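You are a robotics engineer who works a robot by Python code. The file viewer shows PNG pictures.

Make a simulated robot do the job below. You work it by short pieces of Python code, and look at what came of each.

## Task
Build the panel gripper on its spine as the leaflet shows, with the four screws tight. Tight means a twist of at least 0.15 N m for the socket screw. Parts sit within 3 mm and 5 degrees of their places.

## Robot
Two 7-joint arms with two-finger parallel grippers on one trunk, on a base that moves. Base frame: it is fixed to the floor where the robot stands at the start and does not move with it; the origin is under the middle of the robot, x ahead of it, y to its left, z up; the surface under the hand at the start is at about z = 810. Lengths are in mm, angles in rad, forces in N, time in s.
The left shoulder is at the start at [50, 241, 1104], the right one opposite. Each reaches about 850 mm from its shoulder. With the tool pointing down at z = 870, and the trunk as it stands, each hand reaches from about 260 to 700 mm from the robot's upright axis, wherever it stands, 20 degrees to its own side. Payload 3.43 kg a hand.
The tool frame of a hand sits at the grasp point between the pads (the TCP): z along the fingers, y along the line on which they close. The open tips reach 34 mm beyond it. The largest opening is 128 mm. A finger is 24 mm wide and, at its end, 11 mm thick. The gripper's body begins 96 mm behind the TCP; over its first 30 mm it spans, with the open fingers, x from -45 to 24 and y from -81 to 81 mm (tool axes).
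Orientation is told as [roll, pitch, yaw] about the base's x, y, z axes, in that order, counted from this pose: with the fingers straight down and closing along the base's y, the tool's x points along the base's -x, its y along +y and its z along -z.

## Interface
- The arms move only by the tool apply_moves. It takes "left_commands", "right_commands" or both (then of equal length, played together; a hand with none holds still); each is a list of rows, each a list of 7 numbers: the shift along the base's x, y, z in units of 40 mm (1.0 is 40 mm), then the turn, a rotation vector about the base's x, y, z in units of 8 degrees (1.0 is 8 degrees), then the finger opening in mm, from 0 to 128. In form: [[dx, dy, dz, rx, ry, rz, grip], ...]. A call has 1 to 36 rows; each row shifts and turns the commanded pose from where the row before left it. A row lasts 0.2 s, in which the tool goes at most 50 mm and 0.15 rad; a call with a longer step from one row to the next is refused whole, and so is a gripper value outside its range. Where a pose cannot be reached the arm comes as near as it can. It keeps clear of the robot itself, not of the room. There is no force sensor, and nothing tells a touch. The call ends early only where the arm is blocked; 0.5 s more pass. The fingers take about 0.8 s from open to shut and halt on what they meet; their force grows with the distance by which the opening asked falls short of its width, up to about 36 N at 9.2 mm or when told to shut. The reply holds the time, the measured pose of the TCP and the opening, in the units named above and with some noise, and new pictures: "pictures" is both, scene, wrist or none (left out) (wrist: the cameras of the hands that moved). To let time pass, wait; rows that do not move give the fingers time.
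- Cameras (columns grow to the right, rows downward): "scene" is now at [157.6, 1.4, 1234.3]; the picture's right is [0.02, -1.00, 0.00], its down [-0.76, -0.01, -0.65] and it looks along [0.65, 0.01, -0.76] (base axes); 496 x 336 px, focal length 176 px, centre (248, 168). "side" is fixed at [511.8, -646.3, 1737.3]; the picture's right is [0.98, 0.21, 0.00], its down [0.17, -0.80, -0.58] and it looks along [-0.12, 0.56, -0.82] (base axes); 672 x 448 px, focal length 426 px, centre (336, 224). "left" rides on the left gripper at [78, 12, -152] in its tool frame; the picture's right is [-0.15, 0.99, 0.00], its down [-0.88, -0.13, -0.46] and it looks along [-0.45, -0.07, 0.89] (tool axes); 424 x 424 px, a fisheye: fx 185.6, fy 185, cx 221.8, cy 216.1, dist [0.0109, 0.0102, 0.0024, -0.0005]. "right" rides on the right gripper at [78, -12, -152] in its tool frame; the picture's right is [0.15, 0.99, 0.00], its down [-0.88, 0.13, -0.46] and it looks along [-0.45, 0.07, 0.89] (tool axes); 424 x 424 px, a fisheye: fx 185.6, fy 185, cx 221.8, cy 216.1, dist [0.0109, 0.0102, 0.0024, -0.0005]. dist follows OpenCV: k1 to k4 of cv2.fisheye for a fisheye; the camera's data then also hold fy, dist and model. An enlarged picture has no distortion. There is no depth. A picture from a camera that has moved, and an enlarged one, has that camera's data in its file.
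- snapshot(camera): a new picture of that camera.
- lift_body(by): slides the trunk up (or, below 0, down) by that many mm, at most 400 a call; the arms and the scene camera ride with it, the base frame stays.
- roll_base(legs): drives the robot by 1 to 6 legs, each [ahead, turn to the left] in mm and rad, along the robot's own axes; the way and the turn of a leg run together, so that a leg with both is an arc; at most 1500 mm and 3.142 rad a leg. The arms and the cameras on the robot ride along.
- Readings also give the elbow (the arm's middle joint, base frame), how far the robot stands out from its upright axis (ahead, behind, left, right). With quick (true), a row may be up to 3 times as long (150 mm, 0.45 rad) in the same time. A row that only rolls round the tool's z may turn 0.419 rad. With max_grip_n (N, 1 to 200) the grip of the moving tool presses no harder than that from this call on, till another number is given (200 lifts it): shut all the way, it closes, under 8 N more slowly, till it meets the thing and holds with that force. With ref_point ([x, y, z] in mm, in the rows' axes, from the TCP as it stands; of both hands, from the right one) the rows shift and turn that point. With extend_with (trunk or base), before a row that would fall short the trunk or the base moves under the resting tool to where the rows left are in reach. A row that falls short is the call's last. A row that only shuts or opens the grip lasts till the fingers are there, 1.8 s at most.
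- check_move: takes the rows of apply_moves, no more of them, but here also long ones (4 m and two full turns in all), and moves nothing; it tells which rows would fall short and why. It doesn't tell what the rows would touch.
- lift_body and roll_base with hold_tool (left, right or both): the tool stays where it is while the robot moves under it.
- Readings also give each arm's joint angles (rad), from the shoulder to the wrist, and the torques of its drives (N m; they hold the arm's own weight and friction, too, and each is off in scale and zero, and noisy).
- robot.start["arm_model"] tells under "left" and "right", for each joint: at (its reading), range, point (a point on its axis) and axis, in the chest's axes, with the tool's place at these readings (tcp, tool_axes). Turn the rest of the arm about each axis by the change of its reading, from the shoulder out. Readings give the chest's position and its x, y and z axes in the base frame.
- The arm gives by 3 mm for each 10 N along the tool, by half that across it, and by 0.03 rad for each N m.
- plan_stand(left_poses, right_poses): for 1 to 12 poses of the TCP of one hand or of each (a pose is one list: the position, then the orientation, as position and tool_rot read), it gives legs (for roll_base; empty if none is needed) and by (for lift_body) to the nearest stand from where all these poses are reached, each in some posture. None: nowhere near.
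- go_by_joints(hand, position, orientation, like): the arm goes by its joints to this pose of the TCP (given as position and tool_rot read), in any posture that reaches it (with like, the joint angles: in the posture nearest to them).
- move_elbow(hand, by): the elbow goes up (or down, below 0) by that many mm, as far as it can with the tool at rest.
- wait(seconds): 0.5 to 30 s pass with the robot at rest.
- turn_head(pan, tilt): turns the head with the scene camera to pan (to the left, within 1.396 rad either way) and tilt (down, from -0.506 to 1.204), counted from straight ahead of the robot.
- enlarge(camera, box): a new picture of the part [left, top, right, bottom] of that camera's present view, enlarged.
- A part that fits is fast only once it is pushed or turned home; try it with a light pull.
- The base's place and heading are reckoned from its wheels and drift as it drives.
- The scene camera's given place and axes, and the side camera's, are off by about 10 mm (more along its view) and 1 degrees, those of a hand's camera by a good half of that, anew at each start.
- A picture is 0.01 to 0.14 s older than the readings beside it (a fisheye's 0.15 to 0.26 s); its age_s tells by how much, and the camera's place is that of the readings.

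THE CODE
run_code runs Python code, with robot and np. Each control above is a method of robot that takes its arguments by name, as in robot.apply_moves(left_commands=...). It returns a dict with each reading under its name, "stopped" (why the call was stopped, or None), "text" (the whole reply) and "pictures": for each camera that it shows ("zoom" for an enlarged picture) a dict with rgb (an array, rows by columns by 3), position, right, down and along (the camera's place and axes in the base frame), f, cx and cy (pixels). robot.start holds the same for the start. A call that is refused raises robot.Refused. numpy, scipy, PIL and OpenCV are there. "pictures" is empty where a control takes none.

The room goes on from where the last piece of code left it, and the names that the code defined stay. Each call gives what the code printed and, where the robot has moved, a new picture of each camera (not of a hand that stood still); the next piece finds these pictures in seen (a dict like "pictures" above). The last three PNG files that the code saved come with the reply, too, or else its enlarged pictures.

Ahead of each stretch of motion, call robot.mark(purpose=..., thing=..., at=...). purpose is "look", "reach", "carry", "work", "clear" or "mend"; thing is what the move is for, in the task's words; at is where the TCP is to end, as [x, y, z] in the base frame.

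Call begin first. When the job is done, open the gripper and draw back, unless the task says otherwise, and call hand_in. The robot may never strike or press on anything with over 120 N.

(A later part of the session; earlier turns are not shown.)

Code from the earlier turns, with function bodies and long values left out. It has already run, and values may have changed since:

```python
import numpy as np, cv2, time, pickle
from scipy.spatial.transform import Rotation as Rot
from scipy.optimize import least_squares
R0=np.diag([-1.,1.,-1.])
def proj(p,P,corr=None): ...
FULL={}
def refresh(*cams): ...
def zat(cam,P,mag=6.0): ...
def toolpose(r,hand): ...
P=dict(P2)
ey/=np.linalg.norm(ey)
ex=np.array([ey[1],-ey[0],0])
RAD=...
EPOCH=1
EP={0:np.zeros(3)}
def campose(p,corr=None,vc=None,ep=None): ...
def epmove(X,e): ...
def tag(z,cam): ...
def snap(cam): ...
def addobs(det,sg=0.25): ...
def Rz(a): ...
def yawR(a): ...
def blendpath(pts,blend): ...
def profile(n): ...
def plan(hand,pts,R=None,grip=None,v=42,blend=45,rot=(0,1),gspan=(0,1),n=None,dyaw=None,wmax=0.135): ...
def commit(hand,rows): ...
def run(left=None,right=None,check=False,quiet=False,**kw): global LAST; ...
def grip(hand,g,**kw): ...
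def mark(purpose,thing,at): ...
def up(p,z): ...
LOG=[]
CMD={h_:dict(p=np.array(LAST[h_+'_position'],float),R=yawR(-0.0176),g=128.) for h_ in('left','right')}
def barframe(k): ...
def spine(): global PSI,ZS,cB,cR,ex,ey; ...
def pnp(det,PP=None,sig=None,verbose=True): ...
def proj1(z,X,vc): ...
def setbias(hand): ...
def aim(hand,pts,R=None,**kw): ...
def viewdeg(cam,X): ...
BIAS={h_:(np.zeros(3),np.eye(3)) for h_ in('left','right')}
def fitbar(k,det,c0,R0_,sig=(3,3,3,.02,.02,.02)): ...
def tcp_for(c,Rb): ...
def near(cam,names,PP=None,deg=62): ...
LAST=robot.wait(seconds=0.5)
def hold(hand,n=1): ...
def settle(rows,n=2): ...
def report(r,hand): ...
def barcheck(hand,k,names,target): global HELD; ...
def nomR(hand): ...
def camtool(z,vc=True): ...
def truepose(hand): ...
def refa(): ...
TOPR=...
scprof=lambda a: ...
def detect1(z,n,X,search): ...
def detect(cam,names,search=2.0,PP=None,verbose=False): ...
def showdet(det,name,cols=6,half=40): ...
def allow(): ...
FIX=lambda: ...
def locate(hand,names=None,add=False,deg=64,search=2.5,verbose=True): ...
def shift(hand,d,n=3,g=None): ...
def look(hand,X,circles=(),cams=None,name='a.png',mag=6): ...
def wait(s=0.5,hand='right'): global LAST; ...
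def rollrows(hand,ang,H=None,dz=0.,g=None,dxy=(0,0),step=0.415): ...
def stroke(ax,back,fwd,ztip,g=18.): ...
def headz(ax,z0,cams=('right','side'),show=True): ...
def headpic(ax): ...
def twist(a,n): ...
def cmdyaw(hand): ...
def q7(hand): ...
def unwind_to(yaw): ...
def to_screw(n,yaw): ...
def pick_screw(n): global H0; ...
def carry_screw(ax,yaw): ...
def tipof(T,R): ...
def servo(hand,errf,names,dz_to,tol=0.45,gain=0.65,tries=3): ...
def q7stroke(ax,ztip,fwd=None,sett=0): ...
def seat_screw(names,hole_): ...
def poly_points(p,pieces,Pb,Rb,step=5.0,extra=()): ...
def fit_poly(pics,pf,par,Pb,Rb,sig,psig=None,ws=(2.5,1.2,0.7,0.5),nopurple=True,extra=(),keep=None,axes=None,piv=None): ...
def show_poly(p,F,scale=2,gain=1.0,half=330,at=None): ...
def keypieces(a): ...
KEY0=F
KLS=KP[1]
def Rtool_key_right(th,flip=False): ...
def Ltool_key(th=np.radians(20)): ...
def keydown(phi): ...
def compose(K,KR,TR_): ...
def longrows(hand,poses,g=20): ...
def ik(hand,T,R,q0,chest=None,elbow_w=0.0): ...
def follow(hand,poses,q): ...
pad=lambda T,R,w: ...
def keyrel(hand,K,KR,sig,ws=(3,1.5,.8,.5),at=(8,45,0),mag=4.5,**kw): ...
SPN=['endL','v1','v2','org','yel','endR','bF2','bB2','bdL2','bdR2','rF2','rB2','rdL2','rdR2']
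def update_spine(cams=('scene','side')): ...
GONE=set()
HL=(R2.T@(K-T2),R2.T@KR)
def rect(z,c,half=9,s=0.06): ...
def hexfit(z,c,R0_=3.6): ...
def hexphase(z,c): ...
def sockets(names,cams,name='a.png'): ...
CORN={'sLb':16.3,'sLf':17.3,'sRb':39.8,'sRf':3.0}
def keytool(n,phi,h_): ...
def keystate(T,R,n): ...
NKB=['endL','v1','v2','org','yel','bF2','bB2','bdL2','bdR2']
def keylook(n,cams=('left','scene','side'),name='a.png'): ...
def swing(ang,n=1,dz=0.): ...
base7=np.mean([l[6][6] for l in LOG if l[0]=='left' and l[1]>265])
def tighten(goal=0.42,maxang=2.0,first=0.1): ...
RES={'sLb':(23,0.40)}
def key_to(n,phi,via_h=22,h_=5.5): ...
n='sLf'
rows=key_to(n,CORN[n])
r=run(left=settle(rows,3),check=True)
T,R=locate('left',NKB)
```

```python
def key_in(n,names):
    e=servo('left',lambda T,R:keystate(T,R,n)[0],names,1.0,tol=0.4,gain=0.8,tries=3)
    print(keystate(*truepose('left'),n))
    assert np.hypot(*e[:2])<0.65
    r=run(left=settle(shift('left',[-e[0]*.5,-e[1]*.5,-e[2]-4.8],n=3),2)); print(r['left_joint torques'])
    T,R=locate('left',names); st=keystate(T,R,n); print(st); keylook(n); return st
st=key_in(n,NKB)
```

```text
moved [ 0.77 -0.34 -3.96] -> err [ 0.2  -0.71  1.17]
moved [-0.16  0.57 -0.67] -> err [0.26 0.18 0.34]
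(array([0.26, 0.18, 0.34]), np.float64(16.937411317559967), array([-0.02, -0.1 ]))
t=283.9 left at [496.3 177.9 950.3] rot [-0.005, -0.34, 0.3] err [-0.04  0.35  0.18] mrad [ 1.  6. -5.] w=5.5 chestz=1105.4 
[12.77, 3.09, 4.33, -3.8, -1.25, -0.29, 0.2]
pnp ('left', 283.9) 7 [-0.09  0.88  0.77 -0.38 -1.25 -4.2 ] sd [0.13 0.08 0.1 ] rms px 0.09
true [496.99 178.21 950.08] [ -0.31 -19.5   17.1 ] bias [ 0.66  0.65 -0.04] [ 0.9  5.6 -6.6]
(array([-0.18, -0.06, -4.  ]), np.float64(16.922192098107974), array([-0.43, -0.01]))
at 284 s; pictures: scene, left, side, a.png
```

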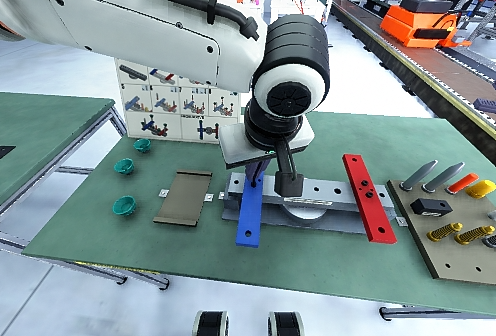

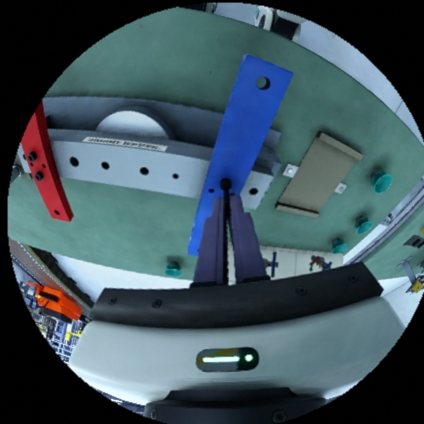

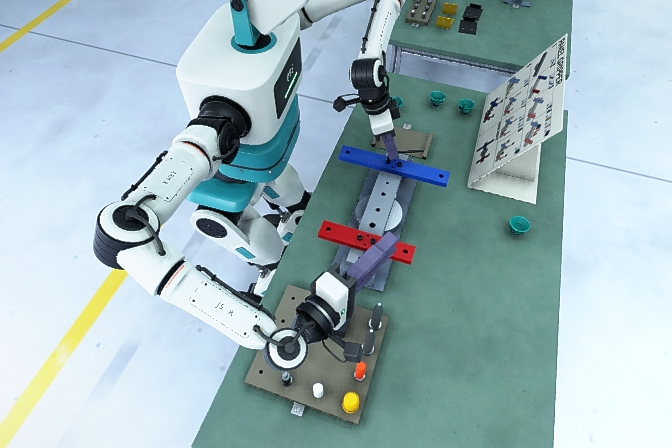

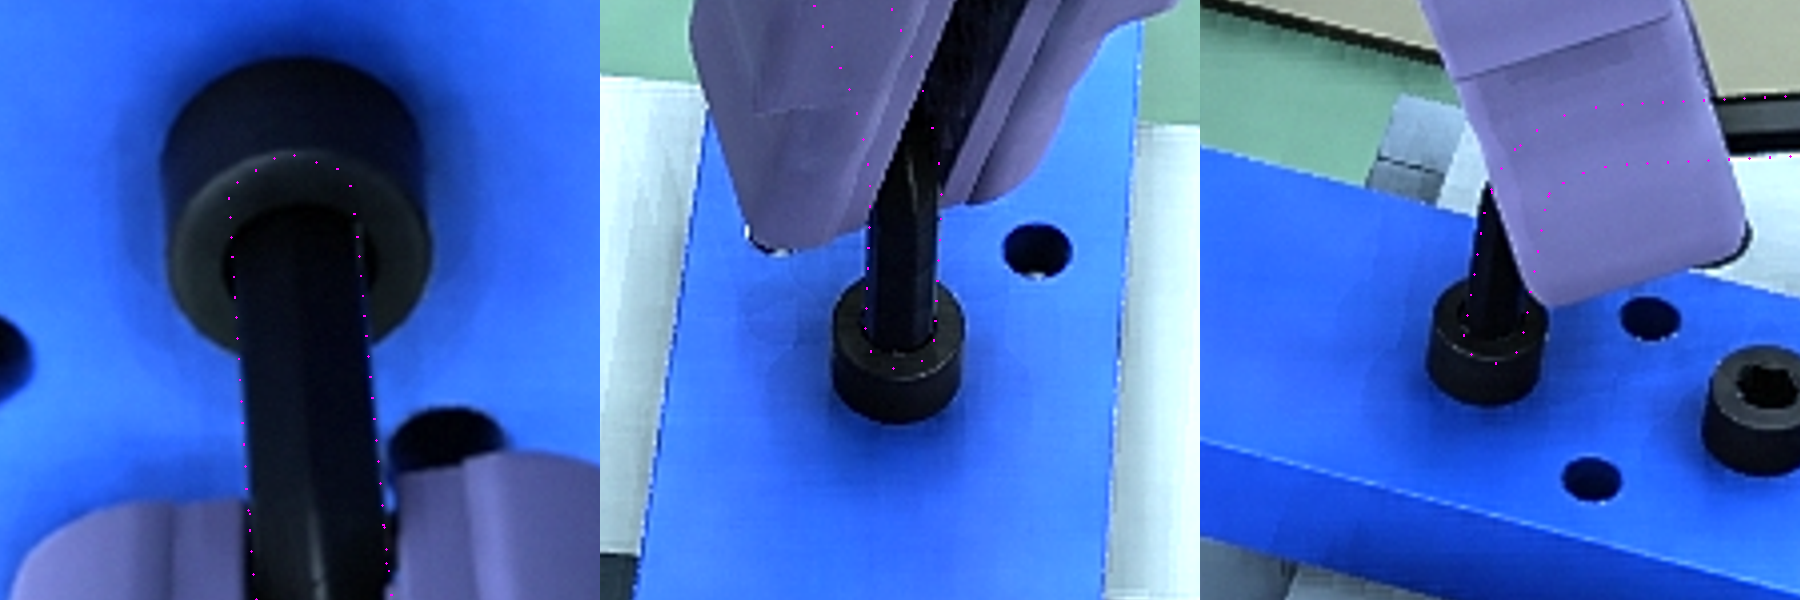

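```python
def tighten(goal=0.40,maxang=1.2,first=0.3):
    tot=0; tau=0; st=first
    while tot<maxang:
        r=run(left=swing(st,int(np.ceil(st/0.11))),quiet=True); tot+=st; tau=(base7-r['left_joint torques'][6])/0.94
        T,R=toolpose(r,'left'); lag=Rot.from_matrix(R@CMD['left']['R'].T).as_rotvec()[2]
        print(f"{np.degrees(tot):5.1f} deg  twist {tau:5.2f} N m  lag {lag*1000:4.0f} mrad  w {r['left_width']}  err {T-CMD['left']['p']} tq {r['left_joint torques'][4:]}")
        if tau>goal: break
        st=float(np.clip(goal+.04-tau,.06,.2))
    return tot,tau
mark('work','socket screw (tighten with the hex key)',CMD['left']['p'])
tot,tau=tighten(); RES[n]=(np.degrees(tot),tau)
print(robot.plan_stand(left_poses=[[*map(float,keytool(m,p,-4)[0]),*map(float,Rot.from_matrix(keytool(m,p,-4)[1]@R0).as_euler('xyz'))] for m,p in[('sRb',-20),('sRb',-55),('sRf',-57),('sRf',-100)]])['text'])
for m,p0,p1 in[('sRb',-80.2,-115),('sRb',-140.2,-175),('sRf',-57,-100),('sRf',-117,-160),('sRf',-177,-220),('sRb',39.8,0),('sRf',63,20)]:
    c=CMD['left']; ps=[(c['p']+[0,0,40],c['R']),keytool(m,p0/2,40),keytool(m,p0,30)]+[keytool(m,p,-4) for p in np.linspace(p0,p1,3)]
    print(m,p0,robot.check_move(left_commands=longrows('left',ps,0))['text'][:330])
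```

```text
17.2 deg  twist  0.39 N m  lag   15 mrad  w 5.5  err [-0.14  0.62  0.18] tq [-1.03, -0.38, -0.21]
 20.6 deg  twist  0.49 N m  lag   16 mrad  w 5.5  err [-0.05  0.5   0.18] tq [-1.36, -0.39, -0.3]
legs: [[0.0, -1.571], [150.0, 0.0], [0.0, 1.571]]
by: 0.0
sRb -80.2 left hand would fall short: row 2, 3, 4, 5, 6 (row 2: the arm would meet the robot's body; short by 63.0 mm and 0.157 rad; no clear posture reaches the last pose from here; it does with the tool turned by [-0.244, -0.087, 0.07] rad about the base axes; with extend_with the robot looks for a place from which the rows are in reach
sRb -140.2 left hand would fall short: row 2, 3, 4, 5, 6 (row 2: the arm would meet the robot's body; short by 39.0 mm and 0.157 rad; no clear posture reaches the last pose from here; with extend_with the robot looks for a place from which the rows are in reach)
sRf -57 left hand would fall short: row 2, 3, 4, 5, 6 (row 2: the arm would meet the robot's body; short by 73.0 mm and 0.122 rad; no clear posture reaches the last pose from here; it does with the tool turned by [-0.209, -0.14, 0.07] rad about the base axes; with extend_with the robot looks for a place from which the rows are in reach)
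sRf -117 left hand would fall short: row 2, 3, 4, 5, 6 (row 2: the arm would meet the robot's body; short by 39.0 mm and 0.14 rad; no clear posture reaches the last pose from here; it does with the tool turned by [-0.454, -0.175, 0.175] rad about the base axes; with extend_with the robot looks for a place from which the rows are in reach
sRf -177 left hand would fall short: row 2, 3, 4, 5, 6 (row 2: the arm would meet the robot's body; short by 23.0 mm and 0.14 rad; no clear posture reaches the last pose from here; with extend_with the robot looks for a place from which the rows are in reach)
sRb 39.8 left hand would fall short: row 2, 3, 4, 5, 6 (row 2: the arm would meet the robot's body; short by 121.0 mm and 0.192 rad; no clear posture reaches the last pose from here; it does with the tool turned by [-0.489, 0.0, -0.175] rad about the base axes; with extend_with the robot looks for a place from which the rows are in reach
sRf 63 left hand would fall short: row 2, 3, 4, 5, 6 (row 2: the arm would meet the robot's body; short by 125.0 mm and 0.314 rad; no clear posture reaches the last pose from here; with extend_with the robot looks for a place from which the rows are in reach)
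at 285 s; pictures: scene, left, side
```

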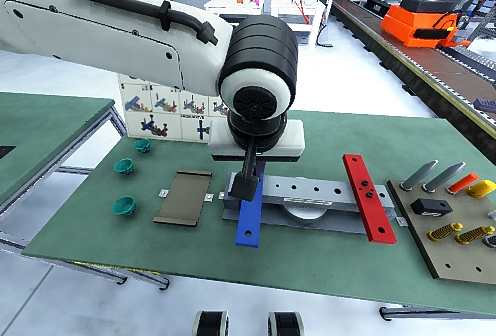

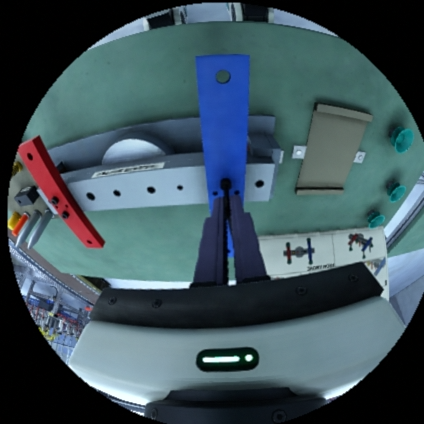

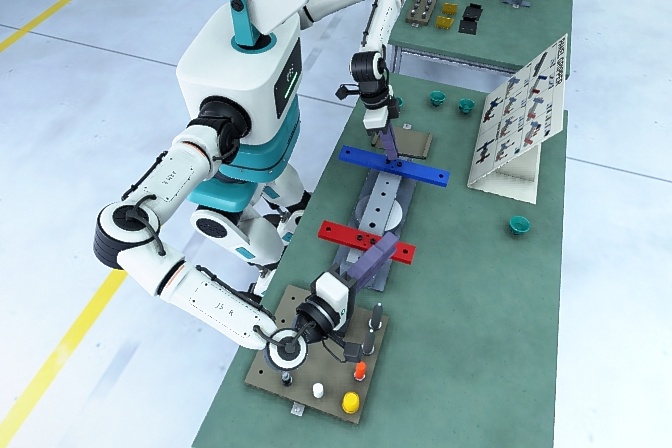

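```python
def rel(ps,th,sh=(0,0)):
    c=np.array([LAST['chest position'][0],LAST['chest position'][1],0]); return [(c+Rz(-th)@(p-c-[sh[0],sh[1],0]),Rz(-th)@R) for p,R in ps]
for deg in(-14,-18,-22,-27):
    c=CMD['left']; out=[]
    for m,p0,p1 in[('sRb',-20.2,-50),('sRf',-57,-100)]:
        ps=[(c['p']+[0,0,50],c['R'])]+rel([keytool(m,p0,40)]+[keytool(m,p,-4) for p in np.linspace(p0,p1,3)],np.radians(deg))
        out.append(robot.check_move(left_commands=longrows('left',ps,0))['text'][:130])
    print(deg,out)
```

```text
-14 ['every row is in reach', 'every row is in reach']
-18 ['every row is in reach', 'every row is in reach']
-22 ['every row is in reach', 'every row is in reach']
-27 ['every row is in reach', 'every row is in reach']
at 285 s; pictures: scene, side
```

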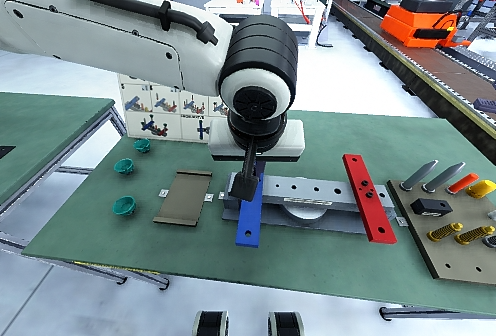

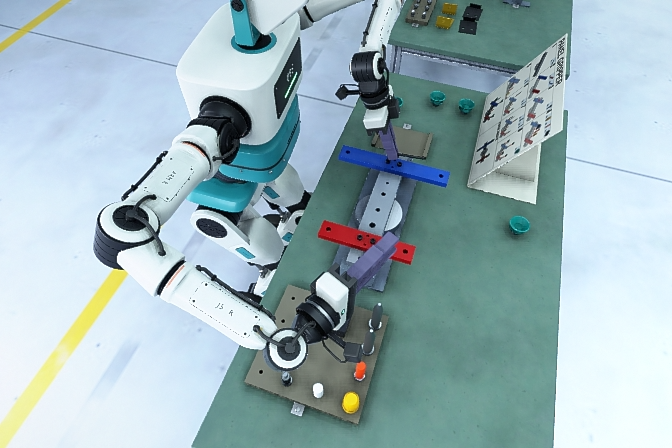

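```python
ease=swing(-0.035); mark('clear','socket screw',CMD['left']['p']+[0,0,48])
r=run(left=ease+[[0,0,3/40,0,0,0,0],[0,0,8/40,0,0,0,0],[0,0,17/40,0,0,0,0],[0,0,14/40,0,0,0,0],[0,0,6/40,0,0,0,0]])
def planar(r):
    A=np.array(r['chest axes']); return np.array([r['chest position'][0],r['chest position'][1],0.]),np.arctan2(A[0,1],A[0,0])
def drive(legs):
    global LAST,EPOCH
    c0,a0=planar(LAST); before={h_:toolpose(LAST,h_) for h_ in CMD}
    r=robot.roll_base(legs=legs); LAST=r; c1,a1=planar(r); EP[EPOCH]=np.zeros(3); EPOCH+=1
    for h_,c in CMD.items(): c['p']=c1+Rz(a1-a0)@(c['p']-c0); c['R']=Rz(a1-a0)@c['R']; report(r,h_)
    print(r['robot x, y, heading'],r['chest position'],np.degrees(a1),r['stopped'])
TABLE=['g1','g2','w1','w2','pin1','pin2','yelT','vacH','cup1','cup2','cup3','cup4']
def relocalize():
    refresh('scene'); tot=np.zeros(3)
    for search,names in[(6,[n for n in SPN if n not in GONE]),(1.5,[n for n in SPN+TABLE if n not in GONE])]:
        det,cv=detect('scene',names,search=search)
        s=least_squares(lambda x:np.concatenate([(proj(z,epmove(P[n],x*[1,1,.001]))-d['uv'])/.3 for n,z,d in det]),np.zeros(3),loss='soft_l1',f_scale=2); e=s.x*[1,1,.001]
        print('frame shift',s.x,len(det),'rms',round(.3*s.fun.std(),2))
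        for n in P: P[n]=epmove(P[n],e)
        for k in EP: EP[k]=np.r_[e[:2]+(Rz(e[2])@np.r_[EP[k][:2],0])[:2],EP[k][2]+e[2]]
        KEY0['P']=epmove(KEY0['P'],e); KEY0['R']=Rz(e[2])@KEY0['R']
        for k in CORN: CORN[k]+=np.degrees(e[2])
    spine()
mark('carry','hex key (to the red bar\'s screws)',[480,60,998])
drive([[0,-0.3]])
relocalize(); update_spine()
SO=sockets(['sRb','sRf','sLb','sLf'],['scene','side'])
```

```text
t=286.9 left at [496.8 176.1 985.1] rot [-0.001, -0.329, -0.018] err [  0.35  -1.04 -13.02] mrad [ 7. 16.  3.] w=5.5 chestz=1102.7 
t=288.5 left at [474.6  60.5 997.4] rot [-0.007, -0.345, -0.313] err [ 1.22  1.19 -0.72] mrad [ 1.  0. -1.] w=5.1 chestz=1104.1 
t=288.5 right at [ 377.4 -339.3 1090.7] rot [-1.566, -0.007, 2.327] err [-1.24 -1.94  0.7 ] mrad [2. 8. 1.] w=21.5 chestz=1104.1 
[87.9, 192.9, -0.308] [86.7, 192.1, 1104.1] -17.764535447577998 None
frame shift [  7.23  -3.38 -32.47] 7 rms 2.7
frame shift [0.67 0.35 1.65] 10 rms 3.24
spine shift [ 0.6   0.54 -6.75] 16 rms 3.07
sRb scene [-0.44 -1.32] corner 33.6 amp 0.168
sRb side [-0.19  0.12] corner 45.8 amp 0.144
sRf scene [-0.17 -0.11] corner 8.6 amp 0.024
sRf side [-0.3  -0.24] corner 3.0 amp 0.167
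sLb scene [0.42 0.37] corner 32.9 amp 0.025
sLb side [0.23 0.98] corner 57.6 amp 0.045
sLf scene [-0.13 -0.26] corner 13.0 amp 0.093
sLf side [0.35 1.28] corner 11.7 amp 0.013
at 289 s; pictures: scene, right, left, side, a.png
```

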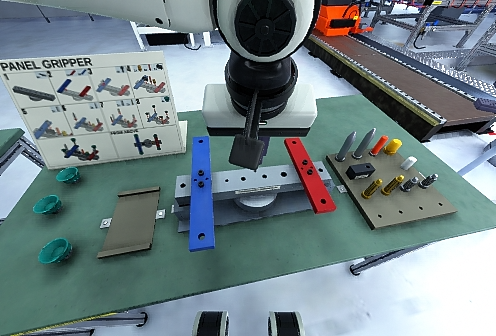

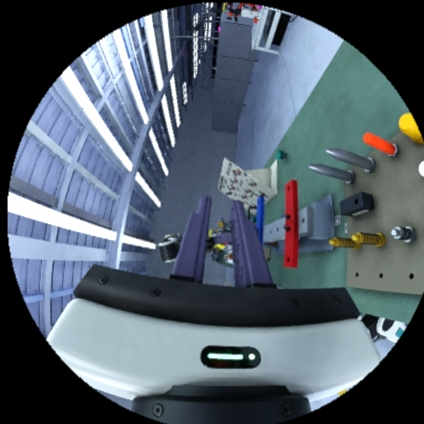

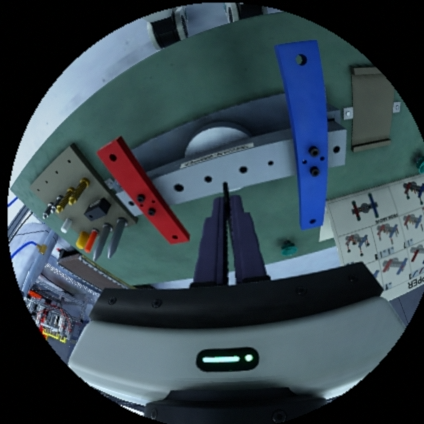

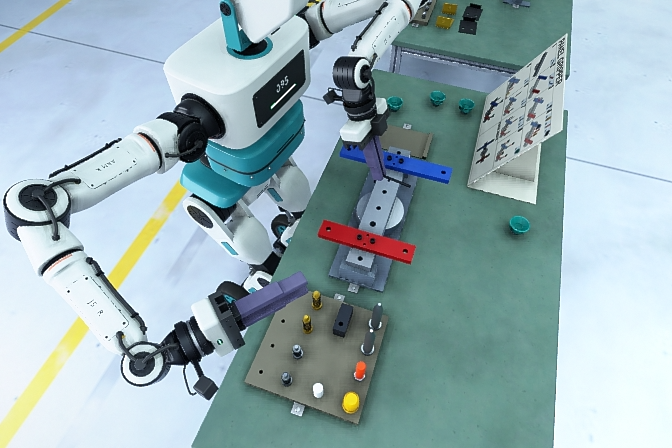

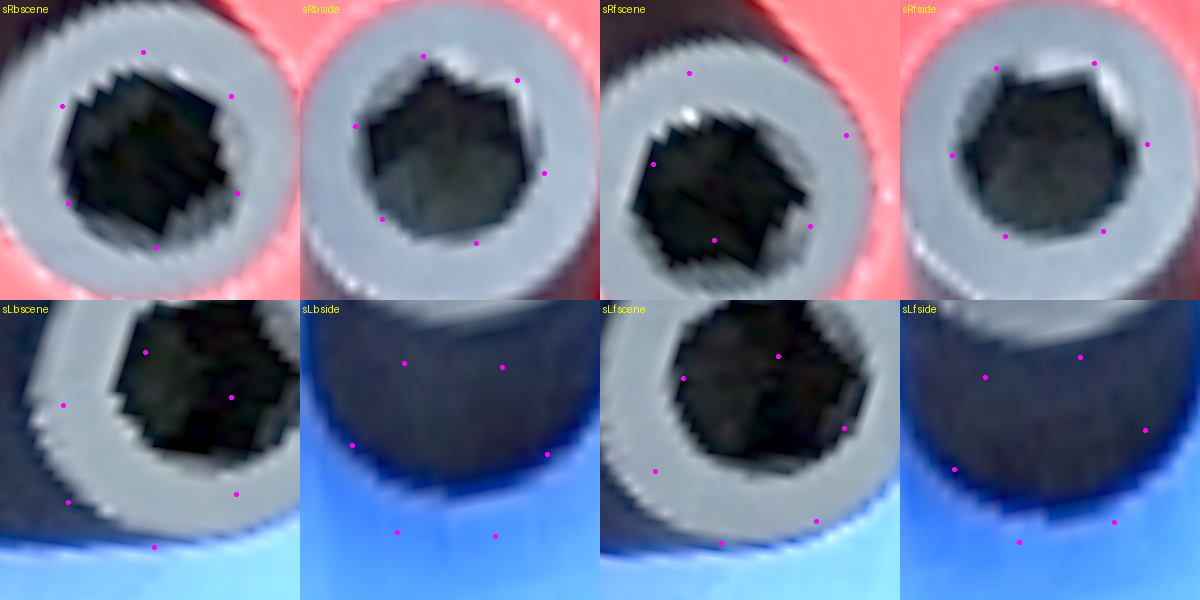

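```python
refresh('scene','side','left','right')
from PIL import Image
for c in ['scene','side','left','right']:
    print(c, FULL[c]['rgb'].shape, np.round(FULL[c]['position'],1))
import os
print(os.listdir('/workdir/runs/start0')[-20:])
a=zat('side',(520,190,880),4); b=zat('scene',(520,190,880),3)
print(type(a))
```

```text
scene (336, 496, 3) [ 237.4  146.8 1234.3]
side (448, 672, 3) [ 511.8 -646.3 1737.3]
left (424, 424, 3) [ 360.2  109.6 1115.2]
right (424, 424, 3) [ 320.1 -500.1 1103.5]
['now.json', '.link', 'lib3.py', '.new', 'a.png', 'lib4.py', '.mark', 'lib3b.py', 'c.png', '.shown', 'lib6.py', 'lib0.py', 'lib2.py', 'printed.txt', 'lib5.py', 'lib7.py', 'pics', 'lib1.py', 'b.png']
<class 'dict'>
at 289 s; pictures: 1087_zoom.png, 1088_zoom.png
```

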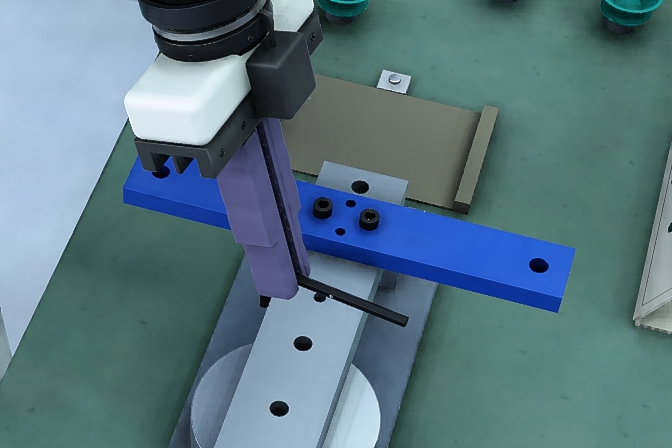

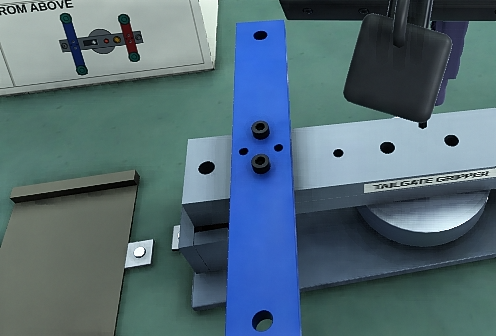

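```python
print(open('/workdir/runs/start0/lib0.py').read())
a=zat('scene',(500,200,860),6); b=zat('scene',(460,-120,860),5); c=zat('side',(490,0,860),3.0)
```

```text
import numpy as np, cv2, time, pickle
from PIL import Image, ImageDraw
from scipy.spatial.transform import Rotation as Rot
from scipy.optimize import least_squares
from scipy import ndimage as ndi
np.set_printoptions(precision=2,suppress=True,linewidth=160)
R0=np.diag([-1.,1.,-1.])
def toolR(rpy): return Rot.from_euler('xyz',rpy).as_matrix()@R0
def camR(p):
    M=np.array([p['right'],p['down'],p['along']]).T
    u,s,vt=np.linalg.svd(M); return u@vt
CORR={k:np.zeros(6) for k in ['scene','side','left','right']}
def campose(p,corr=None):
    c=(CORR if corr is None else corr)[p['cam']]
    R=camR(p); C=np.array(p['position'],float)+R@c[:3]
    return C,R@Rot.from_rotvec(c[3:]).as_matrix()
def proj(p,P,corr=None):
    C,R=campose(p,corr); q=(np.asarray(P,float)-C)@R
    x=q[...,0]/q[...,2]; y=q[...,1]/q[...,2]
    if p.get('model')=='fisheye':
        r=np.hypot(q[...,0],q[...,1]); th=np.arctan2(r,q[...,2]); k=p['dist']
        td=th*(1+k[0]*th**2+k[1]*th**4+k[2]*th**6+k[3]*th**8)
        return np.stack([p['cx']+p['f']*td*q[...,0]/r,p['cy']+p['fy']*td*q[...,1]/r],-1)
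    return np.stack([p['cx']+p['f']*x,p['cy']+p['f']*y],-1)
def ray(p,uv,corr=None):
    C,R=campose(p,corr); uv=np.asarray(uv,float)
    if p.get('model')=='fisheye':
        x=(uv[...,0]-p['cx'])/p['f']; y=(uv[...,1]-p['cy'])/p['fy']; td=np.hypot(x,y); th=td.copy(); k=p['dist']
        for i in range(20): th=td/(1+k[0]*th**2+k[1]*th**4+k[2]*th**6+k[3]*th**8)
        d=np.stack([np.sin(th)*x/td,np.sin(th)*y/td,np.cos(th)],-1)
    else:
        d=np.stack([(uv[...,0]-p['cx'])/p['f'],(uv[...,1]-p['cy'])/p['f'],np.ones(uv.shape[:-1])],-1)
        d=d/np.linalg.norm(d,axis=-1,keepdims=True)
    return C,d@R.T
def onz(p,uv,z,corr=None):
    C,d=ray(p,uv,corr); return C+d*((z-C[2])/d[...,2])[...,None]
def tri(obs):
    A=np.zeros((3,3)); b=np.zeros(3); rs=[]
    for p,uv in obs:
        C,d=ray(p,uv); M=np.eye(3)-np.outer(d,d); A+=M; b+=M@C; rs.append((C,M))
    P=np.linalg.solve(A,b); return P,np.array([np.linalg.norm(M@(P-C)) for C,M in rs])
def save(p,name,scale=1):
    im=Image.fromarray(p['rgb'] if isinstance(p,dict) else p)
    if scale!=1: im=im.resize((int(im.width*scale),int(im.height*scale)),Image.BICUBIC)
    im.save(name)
at 289 s; pictures: 1089_zoom.png, 1090_zoom.png, 1091_zoom.png
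```

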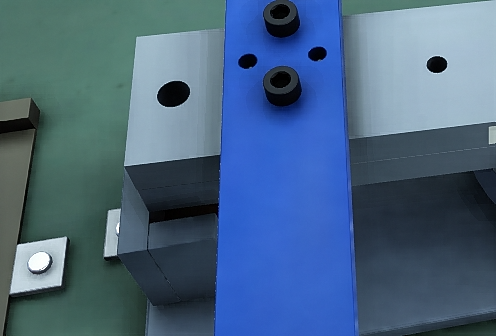

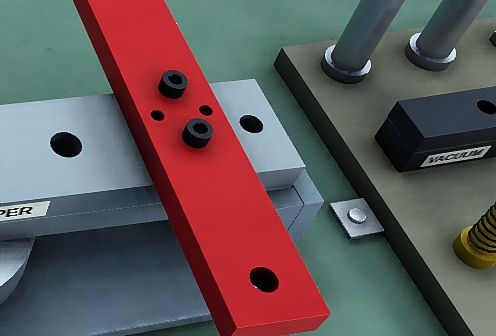

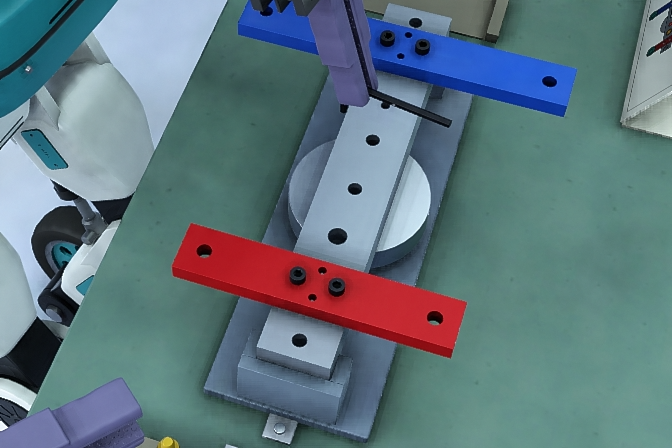

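```python
import dis,io
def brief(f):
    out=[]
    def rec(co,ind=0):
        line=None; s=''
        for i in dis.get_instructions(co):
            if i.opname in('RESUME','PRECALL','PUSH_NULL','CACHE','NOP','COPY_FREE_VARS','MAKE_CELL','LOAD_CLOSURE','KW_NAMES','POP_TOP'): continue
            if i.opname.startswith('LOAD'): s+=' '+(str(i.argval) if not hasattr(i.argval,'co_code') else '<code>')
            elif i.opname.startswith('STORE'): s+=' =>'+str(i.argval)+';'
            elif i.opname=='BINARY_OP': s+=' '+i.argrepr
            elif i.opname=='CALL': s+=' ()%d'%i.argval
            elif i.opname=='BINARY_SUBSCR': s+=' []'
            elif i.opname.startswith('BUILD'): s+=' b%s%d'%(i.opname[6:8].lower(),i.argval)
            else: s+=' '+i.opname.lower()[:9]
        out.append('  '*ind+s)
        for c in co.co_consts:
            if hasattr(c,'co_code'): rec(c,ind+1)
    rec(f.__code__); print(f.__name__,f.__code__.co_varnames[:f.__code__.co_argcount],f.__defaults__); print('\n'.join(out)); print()
for f in [planar,relocalize,update_spine,epmove,campose,tag,refresh,zat,detect,detect1]: brief(f)
```

```text
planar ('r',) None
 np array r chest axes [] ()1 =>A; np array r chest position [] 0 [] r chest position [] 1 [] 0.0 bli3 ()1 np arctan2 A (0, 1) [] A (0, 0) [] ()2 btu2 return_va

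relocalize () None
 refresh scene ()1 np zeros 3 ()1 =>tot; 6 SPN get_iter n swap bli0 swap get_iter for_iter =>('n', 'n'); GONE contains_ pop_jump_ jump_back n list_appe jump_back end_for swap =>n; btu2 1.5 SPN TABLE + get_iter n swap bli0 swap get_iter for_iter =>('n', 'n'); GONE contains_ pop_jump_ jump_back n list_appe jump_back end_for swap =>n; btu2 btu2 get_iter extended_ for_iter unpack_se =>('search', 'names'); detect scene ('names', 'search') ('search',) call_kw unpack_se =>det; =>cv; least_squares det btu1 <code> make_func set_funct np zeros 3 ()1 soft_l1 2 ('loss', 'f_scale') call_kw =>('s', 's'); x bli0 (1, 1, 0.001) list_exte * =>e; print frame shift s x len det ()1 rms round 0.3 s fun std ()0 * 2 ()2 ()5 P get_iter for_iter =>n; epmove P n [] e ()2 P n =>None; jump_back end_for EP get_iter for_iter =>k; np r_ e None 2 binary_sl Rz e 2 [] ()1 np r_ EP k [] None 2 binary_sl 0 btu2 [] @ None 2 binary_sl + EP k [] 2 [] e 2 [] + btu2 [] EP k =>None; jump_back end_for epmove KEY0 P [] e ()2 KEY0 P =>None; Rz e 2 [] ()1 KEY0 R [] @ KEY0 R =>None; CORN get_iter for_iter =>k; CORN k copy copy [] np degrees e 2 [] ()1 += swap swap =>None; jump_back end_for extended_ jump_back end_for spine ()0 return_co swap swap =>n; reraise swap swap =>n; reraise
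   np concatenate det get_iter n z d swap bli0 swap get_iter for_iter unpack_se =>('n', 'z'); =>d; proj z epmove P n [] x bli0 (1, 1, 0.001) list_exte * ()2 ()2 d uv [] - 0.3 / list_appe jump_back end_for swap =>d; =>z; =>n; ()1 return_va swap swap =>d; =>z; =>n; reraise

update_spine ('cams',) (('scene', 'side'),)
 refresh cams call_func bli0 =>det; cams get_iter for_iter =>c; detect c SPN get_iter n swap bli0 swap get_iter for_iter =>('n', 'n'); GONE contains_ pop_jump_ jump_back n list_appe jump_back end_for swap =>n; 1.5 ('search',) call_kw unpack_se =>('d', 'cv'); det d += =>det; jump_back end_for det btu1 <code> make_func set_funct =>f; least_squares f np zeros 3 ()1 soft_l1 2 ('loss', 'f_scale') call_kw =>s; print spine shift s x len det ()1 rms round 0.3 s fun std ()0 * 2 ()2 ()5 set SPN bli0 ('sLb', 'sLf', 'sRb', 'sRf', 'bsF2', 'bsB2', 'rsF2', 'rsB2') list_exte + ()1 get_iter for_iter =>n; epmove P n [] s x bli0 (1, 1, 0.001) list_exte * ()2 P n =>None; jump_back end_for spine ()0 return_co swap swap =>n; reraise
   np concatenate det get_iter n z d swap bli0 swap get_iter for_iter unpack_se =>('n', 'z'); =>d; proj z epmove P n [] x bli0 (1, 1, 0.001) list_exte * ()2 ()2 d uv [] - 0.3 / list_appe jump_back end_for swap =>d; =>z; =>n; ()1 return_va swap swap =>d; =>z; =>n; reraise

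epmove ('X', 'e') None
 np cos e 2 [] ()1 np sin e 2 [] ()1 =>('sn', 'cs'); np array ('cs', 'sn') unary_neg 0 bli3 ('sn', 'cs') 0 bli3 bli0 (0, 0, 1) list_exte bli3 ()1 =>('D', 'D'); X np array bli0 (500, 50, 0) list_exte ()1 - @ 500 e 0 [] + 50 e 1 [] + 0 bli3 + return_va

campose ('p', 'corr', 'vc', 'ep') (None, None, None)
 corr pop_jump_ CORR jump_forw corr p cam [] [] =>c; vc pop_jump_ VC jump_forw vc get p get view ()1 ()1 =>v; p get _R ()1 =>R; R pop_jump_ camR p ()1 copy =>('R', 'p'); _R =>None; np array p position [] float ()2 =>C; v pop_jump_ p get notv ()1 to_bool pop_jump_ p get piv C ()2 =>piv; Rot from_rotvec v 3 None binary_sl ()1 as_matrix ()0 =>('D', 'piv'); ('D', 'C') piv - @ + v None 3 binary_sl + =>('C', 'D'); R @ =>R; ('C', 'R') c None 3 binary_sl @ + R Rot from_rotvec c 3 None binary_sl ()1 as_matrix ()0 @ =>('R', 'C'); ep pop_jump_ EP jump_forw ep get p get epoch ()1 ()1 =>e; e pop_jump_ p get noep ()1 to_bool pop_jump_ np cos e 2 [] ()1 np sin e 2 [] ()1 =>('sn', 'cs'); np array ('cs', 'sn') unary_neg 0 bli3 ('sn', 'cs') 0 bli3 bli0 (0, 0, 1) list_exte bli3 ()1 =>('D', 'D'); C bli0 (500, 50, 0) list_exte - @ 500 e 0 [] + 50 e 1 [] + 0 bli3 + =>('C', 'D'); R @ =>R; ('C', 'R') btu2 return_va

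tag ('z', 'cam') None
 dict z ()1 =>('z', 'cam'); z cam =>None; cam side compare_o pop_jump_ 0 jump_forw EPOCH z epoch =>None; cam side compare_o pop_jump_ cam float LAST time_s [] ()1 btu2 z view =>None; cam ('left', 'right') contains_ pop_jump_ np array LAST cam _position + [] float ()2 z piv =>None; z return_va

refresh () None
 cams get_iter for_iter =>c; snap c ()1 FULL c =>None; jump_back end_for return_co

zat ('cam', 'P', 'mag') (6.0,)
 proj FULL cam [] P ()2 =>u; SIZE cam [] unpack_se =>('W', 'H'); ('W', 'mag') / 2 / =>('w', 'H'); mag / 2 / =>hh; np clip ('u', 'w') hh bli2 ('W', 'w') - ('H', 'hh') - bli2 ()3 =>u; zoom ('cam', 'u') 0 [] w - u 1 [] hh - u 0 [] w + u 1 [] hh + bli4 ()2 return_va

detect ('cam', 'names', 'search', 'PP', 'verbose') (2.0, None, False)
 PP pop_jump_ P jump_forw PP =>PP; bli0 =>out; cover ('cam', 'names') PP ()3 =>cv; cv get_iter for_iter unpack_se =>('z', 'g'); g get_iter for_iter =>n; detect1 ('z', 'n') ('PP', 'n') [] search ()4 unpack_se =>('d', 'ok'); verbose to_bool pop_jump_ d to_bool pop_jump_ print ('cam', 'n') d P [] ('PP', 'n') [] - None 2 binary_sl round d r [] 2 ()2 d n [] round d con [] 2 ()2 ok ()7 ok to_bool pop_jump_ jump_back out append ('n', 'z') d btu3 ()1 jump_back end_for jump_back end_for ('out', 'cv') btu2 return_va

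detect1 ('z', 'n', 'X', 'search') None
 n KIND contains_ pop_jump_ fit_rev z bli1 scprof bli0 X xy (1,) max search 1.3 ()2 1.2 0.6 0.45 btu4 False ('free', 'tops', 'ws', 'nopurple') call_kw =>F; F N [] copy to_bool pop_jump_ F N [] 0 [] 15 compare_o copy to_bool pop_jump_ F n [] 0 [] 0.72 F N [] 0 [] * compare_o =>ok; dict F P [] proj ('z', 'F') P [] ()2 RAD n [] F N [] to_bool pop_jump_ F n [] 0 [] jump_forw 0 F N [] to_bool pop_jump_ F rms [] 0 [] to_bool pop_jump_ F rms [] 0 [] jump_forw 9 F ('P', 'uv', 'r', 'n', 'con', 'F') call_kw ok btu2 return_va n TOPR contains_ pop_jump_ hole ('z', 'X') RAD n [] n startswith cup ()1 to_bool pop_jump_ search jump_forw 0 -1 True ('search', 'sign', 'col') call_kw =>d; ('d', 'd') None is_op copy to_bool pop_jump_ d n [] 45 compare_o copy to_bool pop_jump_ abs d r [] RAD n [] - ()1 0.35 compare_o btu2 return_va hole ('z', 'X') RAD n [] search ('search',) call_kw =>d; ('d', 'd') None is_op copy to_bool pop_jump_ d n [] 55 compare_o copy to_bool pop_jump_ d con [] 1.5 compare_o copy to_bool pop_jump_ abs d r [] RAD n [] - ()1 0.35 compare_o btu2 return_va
at 289 s; pictures: none, as the robot has not moved
```

```python
import copy
BK=dict(P=copy.deepcopy(P),EP=copy.deepcopy(EP),KEY0=copy.deepcopy(KEY0),CORN=dict(CORN))
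def einv(e):
    t=-(Rz(-e[2])@np.r_[e[:2],0])[:2]; return np.r_[t,-e[2]]
def applyframe(e):
    for n in P: P[n]=epmove(P[n],e)
    for k in EP: EP[k]=np.r_[e[:2]+(Rz(e[2])@np.r_[EP[k][:2],0])[:2],EP[k][2]+e[2]]
    KEY0['P']=epmove(KEY0['P'],e); KEY0['R']=Rz(e[2])@KEY0['R']
    for k in CORN: CORN[k]+=np.degrees(e[2])
SPALL=sorted(set(SPN+['sLb','sLf','sRb','sRf','bsF2','bsB2','rsF2','rsB2']))
es=einv(np.array([0.6,0.54,-6.75e-3]))
for n in SPALL: P[n]=epmove(P[n],es)
print(EP[1]*[1,1,1e3],EP[0]*[1,1,1e3])
applyframe(einv(EP[1].copy()))
print(EP[1]*[1,1,1e3],EP[0]*[1,1,1e3],CORN,KEY0['P'])
for n in ['endL','endR','sRb','bF2','g1','cup1']: print(n,P[n])
print(TOPR,RAD)
print({k:v for k,v in LAST.items() if k not in('pictures','text')})
refresh('scene')
det,cv=detect('scene',['cup1','cup2','cup3','cup4','vacH','endR','yel','rF2','rB2'],search=14,verbose=True)
```

```text
[  7.9   -3.02 -30.82] [  9.21  -1.05 -21.37]
[0. 0. 0.] [1.25 2.01 9.45] {'sLb': np.float64(16.3), 'sLf': np.float64(17.3), 'sRb': np.float64(39.8), 'sRf': np.float64(3.0)} [839.13 -14.44 802.55]
endL [516.89 219.5  875.57]
endR [ 474.62 -125.73  875.57]
sRb [495.82 -84.01 875.58]
bF2 [382.53 192.11 891.41]
g1 [ 396.16 -238.01  888.58]
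cup1 [478.71 504.99 833.76]
{'g1': 3.65, 'g2': 3.65, 'w1': 3.65, 'w2': 3.65, 'pin1': 3.0, 'pin2': 3.0, 'yelT': 10.95, 'cup1': 25.7, 'cup2': 25.7, 'cup3': 25.7, 'cup4': 25.7} {'endL': 6.1, 'endR': 6.1, 'org': 6.1, 'v2': 6.1, 'v1': 4.1, 'yel': 8.1, 'sLb': 4.1, 'sLf': 4.1, 'sRb': 4.1, 'sRf': 4.1, 'bF': 6.3, 'bB': 6.3, 'rF': 6.3, 'rB': 6.3, 'bsF': 4.65, 'bsB': 4.65, 'rsF': 4.65, 'rsB': 4.65, 'bdL': 3.35, 'bdR': 3.35, 'rdL': 3.35, 'rdR': 3.35, 'vacH': 5.3, 'bF2': 6.3, 'bB2': 6.3, 'bsF2': 4.65, 'bsB2': 4.65, 'bdL2': 3.35, 'bdR2': 3.35, 'rF2': 6.3, 'rB2': 6.3, 'rsF2': 4.65, 'rsB2': 4.65, 'rdL2': 3.35, 'rdR2': 3.35, 'g1': 3.65, 'g2': 3.65, 'w1': 3.65, 'w2': 3.65, 'pin1': 3.0, 'pin2': 3.0, 'yelT': 10.95, 'cup1': 25.7, 'cup2': 25.7, 'cup3': 25.7, 'cup4': 25.7, 'sc1': 6.45, 'sc2': 6.45, 'sc3': 6.45, 'sc4': 6.45}
{'stopped': None, 'time_s': 288.5, 'left_position': [474.6, 60.5, 997.4], 'left_tool_rot': [-0.007, -0.345, -0.313], 'left_width': 5.1, 'left_joint angles': [2.1, 0.225, -1.703, 1.88, 1.716, -1.421, 1.63], 'left_joint torques': [12.34, 2.34, 5.46, -3.5, -0.4, -0.23, 0.2], 'left_elbow': [477.9, 372.8, 1257.5], 'right_position': [377.4, -339.3, 1090.7], 'right_tool_rot': [-1.566, -0.007, 2.327], 'right_width': 21.5, 'right_joint angles': [0.154, 1.876, -0.552, 1.499, 0.436, 1.323, -0.353], 'right_joint torques': [6.44, 10.62, 5.02, -1.65, 1.36, 0.47, 0.02], 'right_elbow': [-25.6, -337.9, 1187.1], 'trunk travel left (down, up)': [-275.0, 126.0], 'robot x, y, heading': [87.9, 192.9, -0.308], 'stands out': [467.0, 280.0, 343.0, 677.0], 'chest position': [86.7, 192.1, 1104.1], 'chest axes': [[0.9523, -0.3051, 0.0], [0.3051, 0.9523, 0.0001], [-0.0001, -0.0001, 1.0]], 'head pan, tilt': [0.016, 0.859]}
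scene cup2 [-0.48  0.69] 25.85 66 5.61 True
scene cup3 [-0.37  0.94] 25.89 64 6.88 True
scene cup1 [-0.45  0.46] 25.73 70 4.87 True
scene cup4 [-0.24  0.39] 25.75 26 0.1 False
scene yel [ 5.32 -3.12] 8.21 70 11.11 True
scene rB2 [ 5.46 -5.3 ] 6.3 69 6.74 True
scene endR [ 1.35 -1.  ] 6.06 69 10.56 True
scene rF2 [ 1.09 -0.85] 6.22 69 8.22 True
scene vacH [1.09 0.4 ] 5.32 71 3.86 True
at 289 s; pictures: 1095_zoom.png, 1096_zoom.png, 1097_zoom.png
```

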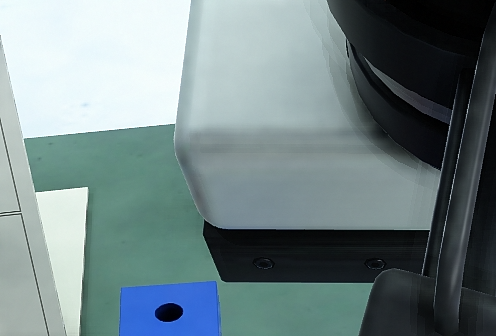

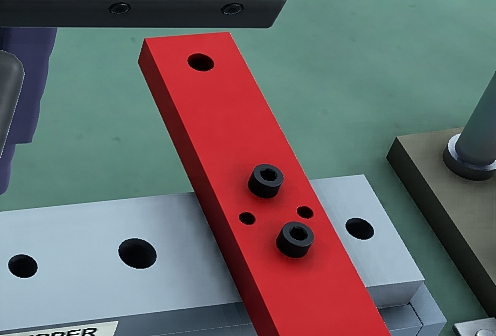

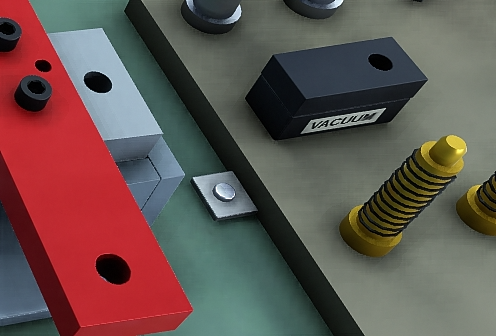

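```python
def reloc_table(names=None,search=2.5):
    refresh('scene')
    det,cv=detect('scene',[n for n in (names or TABLE) if n not in GONE],search=search)
    f=lambda x:np.concatenate([(proj(z,epmove(P[n],x*[1,1,1e-3]))-d['uv'])/0.3 for n,z,d in det])
    s=least_squares(f,np.zeros(3),loss='soft_l1',f_scale=2); print('frame shift',s.x,[n for n,_,_ in det],'rms',round(0.3*s.fun.std(),2))
    applyframe(s.x*[1,1,1e-3])
reloc_table(); reloc_table(search=1.5); spine()
refresh('scene','side','left')
# initial guess: tilt about right end
def spine6(x,X):
    c=(P['endL']+P['endR'])/2; A=np.array([ex,ey,[0,0,1]]).T
    return c+Rot.from_rotvec(A@(x[3:]*1e-3)).as_matrix()@(X-c)+A@x[:3]
print(ex,ey)
def fit6(x0,cams,search=4,verbose=False):
    x=np.array(x0,float)
    for s_ in (search,1.5):
        PP={n:spine6(x,P[n]) for n in SPN}; det=[]
        for c in cams:
            d,cv=detect(c,[n for n in SPN if n not in GONE],search=s_,PP=PP,verbose=verbose); det+=d
        f=lambda x:np.concatenate([(proj(z,spine6(x,P[n]))-d['uv'])/0.3 for n,z,d in det])
        s=least_squares(f,x,loss='soft_l1',f_scale=2); x=s.x
        print('spine6',x,len(det),'rms',round(0.3*s.fun.std(),2),'sd',np.sqrt(np.diag(np.linalg.inv(s.jac.T@s.jac))))
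    return x,det
X6,det=fit6([0,0,8,40,0,0],['scene','side'],search=8)
for n in ['endL','endR','bF2','bB2','rF2','rB2']: print(n,spine6(X6,P[n])-P[n])
print([(n,z['cam']) for n,z,d in det])
```

```text
frame shift [0.45 0.46 1.92] ['cup2', 'cup3', 'cup1', 'pin1', 'vacH', 'pin2', 'yelT', 'g1', 'g2', 'w1', 'w2'] rms 0.08
frame shift [ 0.01 -0.   -0.01] ['cup2', 'cup3', 'cup1', 'pin1', 'vacH', 'pin2', 'yelT', 'g1', 'g2', 'w1', 'w2'] rms 0.11
[ 0.99 -0.12  0.  ] [0.12 0.99 0.  ]
spine6 [  1.28  -0.59   9.52  47.52 -20.57  -9.08] 26 rms 0.13 sd [0.03 0.03 0.05 0.36 0.74 0.23]
spine6 [  1.28  -0.59   9.52  47.41 -20.68  -9.1 ] 26 rms 0.14 sd [0.03 0.03 0.05 0.36 0.74 0.23]
endL [ 2.67 -1.11 17.78]
endR [-0.26 -0.35  1.27]
bF2 [ 2.06 -0.49 13.03]
bB2 [ 1.7  -2.95 18.33]
rF2 [-0.17 -0.26  1.41]
rB2 [-0.44 -2.06  5.28]
[('endL', 'scene'), ('bdL2', 'scene'), ('bdR2', 'scene'), ('v1', 'scene'), ('bB2', 'scene'), ('v2', 'scene'), ('bF2', 'scene'), ('org', 'scene'), ('yel', 'scene'), ('rB2', 'scene'), ('rdL2', 'scene'), ('rdR2', 'scene'), ('endR', 'scene'), ('rF2', 'scene'), ('endL', 'side'), ('bdL2', 'side'), ('bdR2', 'side'), ('v2', 'side'), ('bB2', 'side'), ('org', 'side'), ('yel', 'side'), ('rF2', 'side'), ('rdL2', 'side'), ('rdR2', 'side'), ('rB2', 'side'), ('endR', 'side')]
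at 289 s; pictures: 1126_zoom.png, 1127_zoom.png, 1128_zoom.png
```

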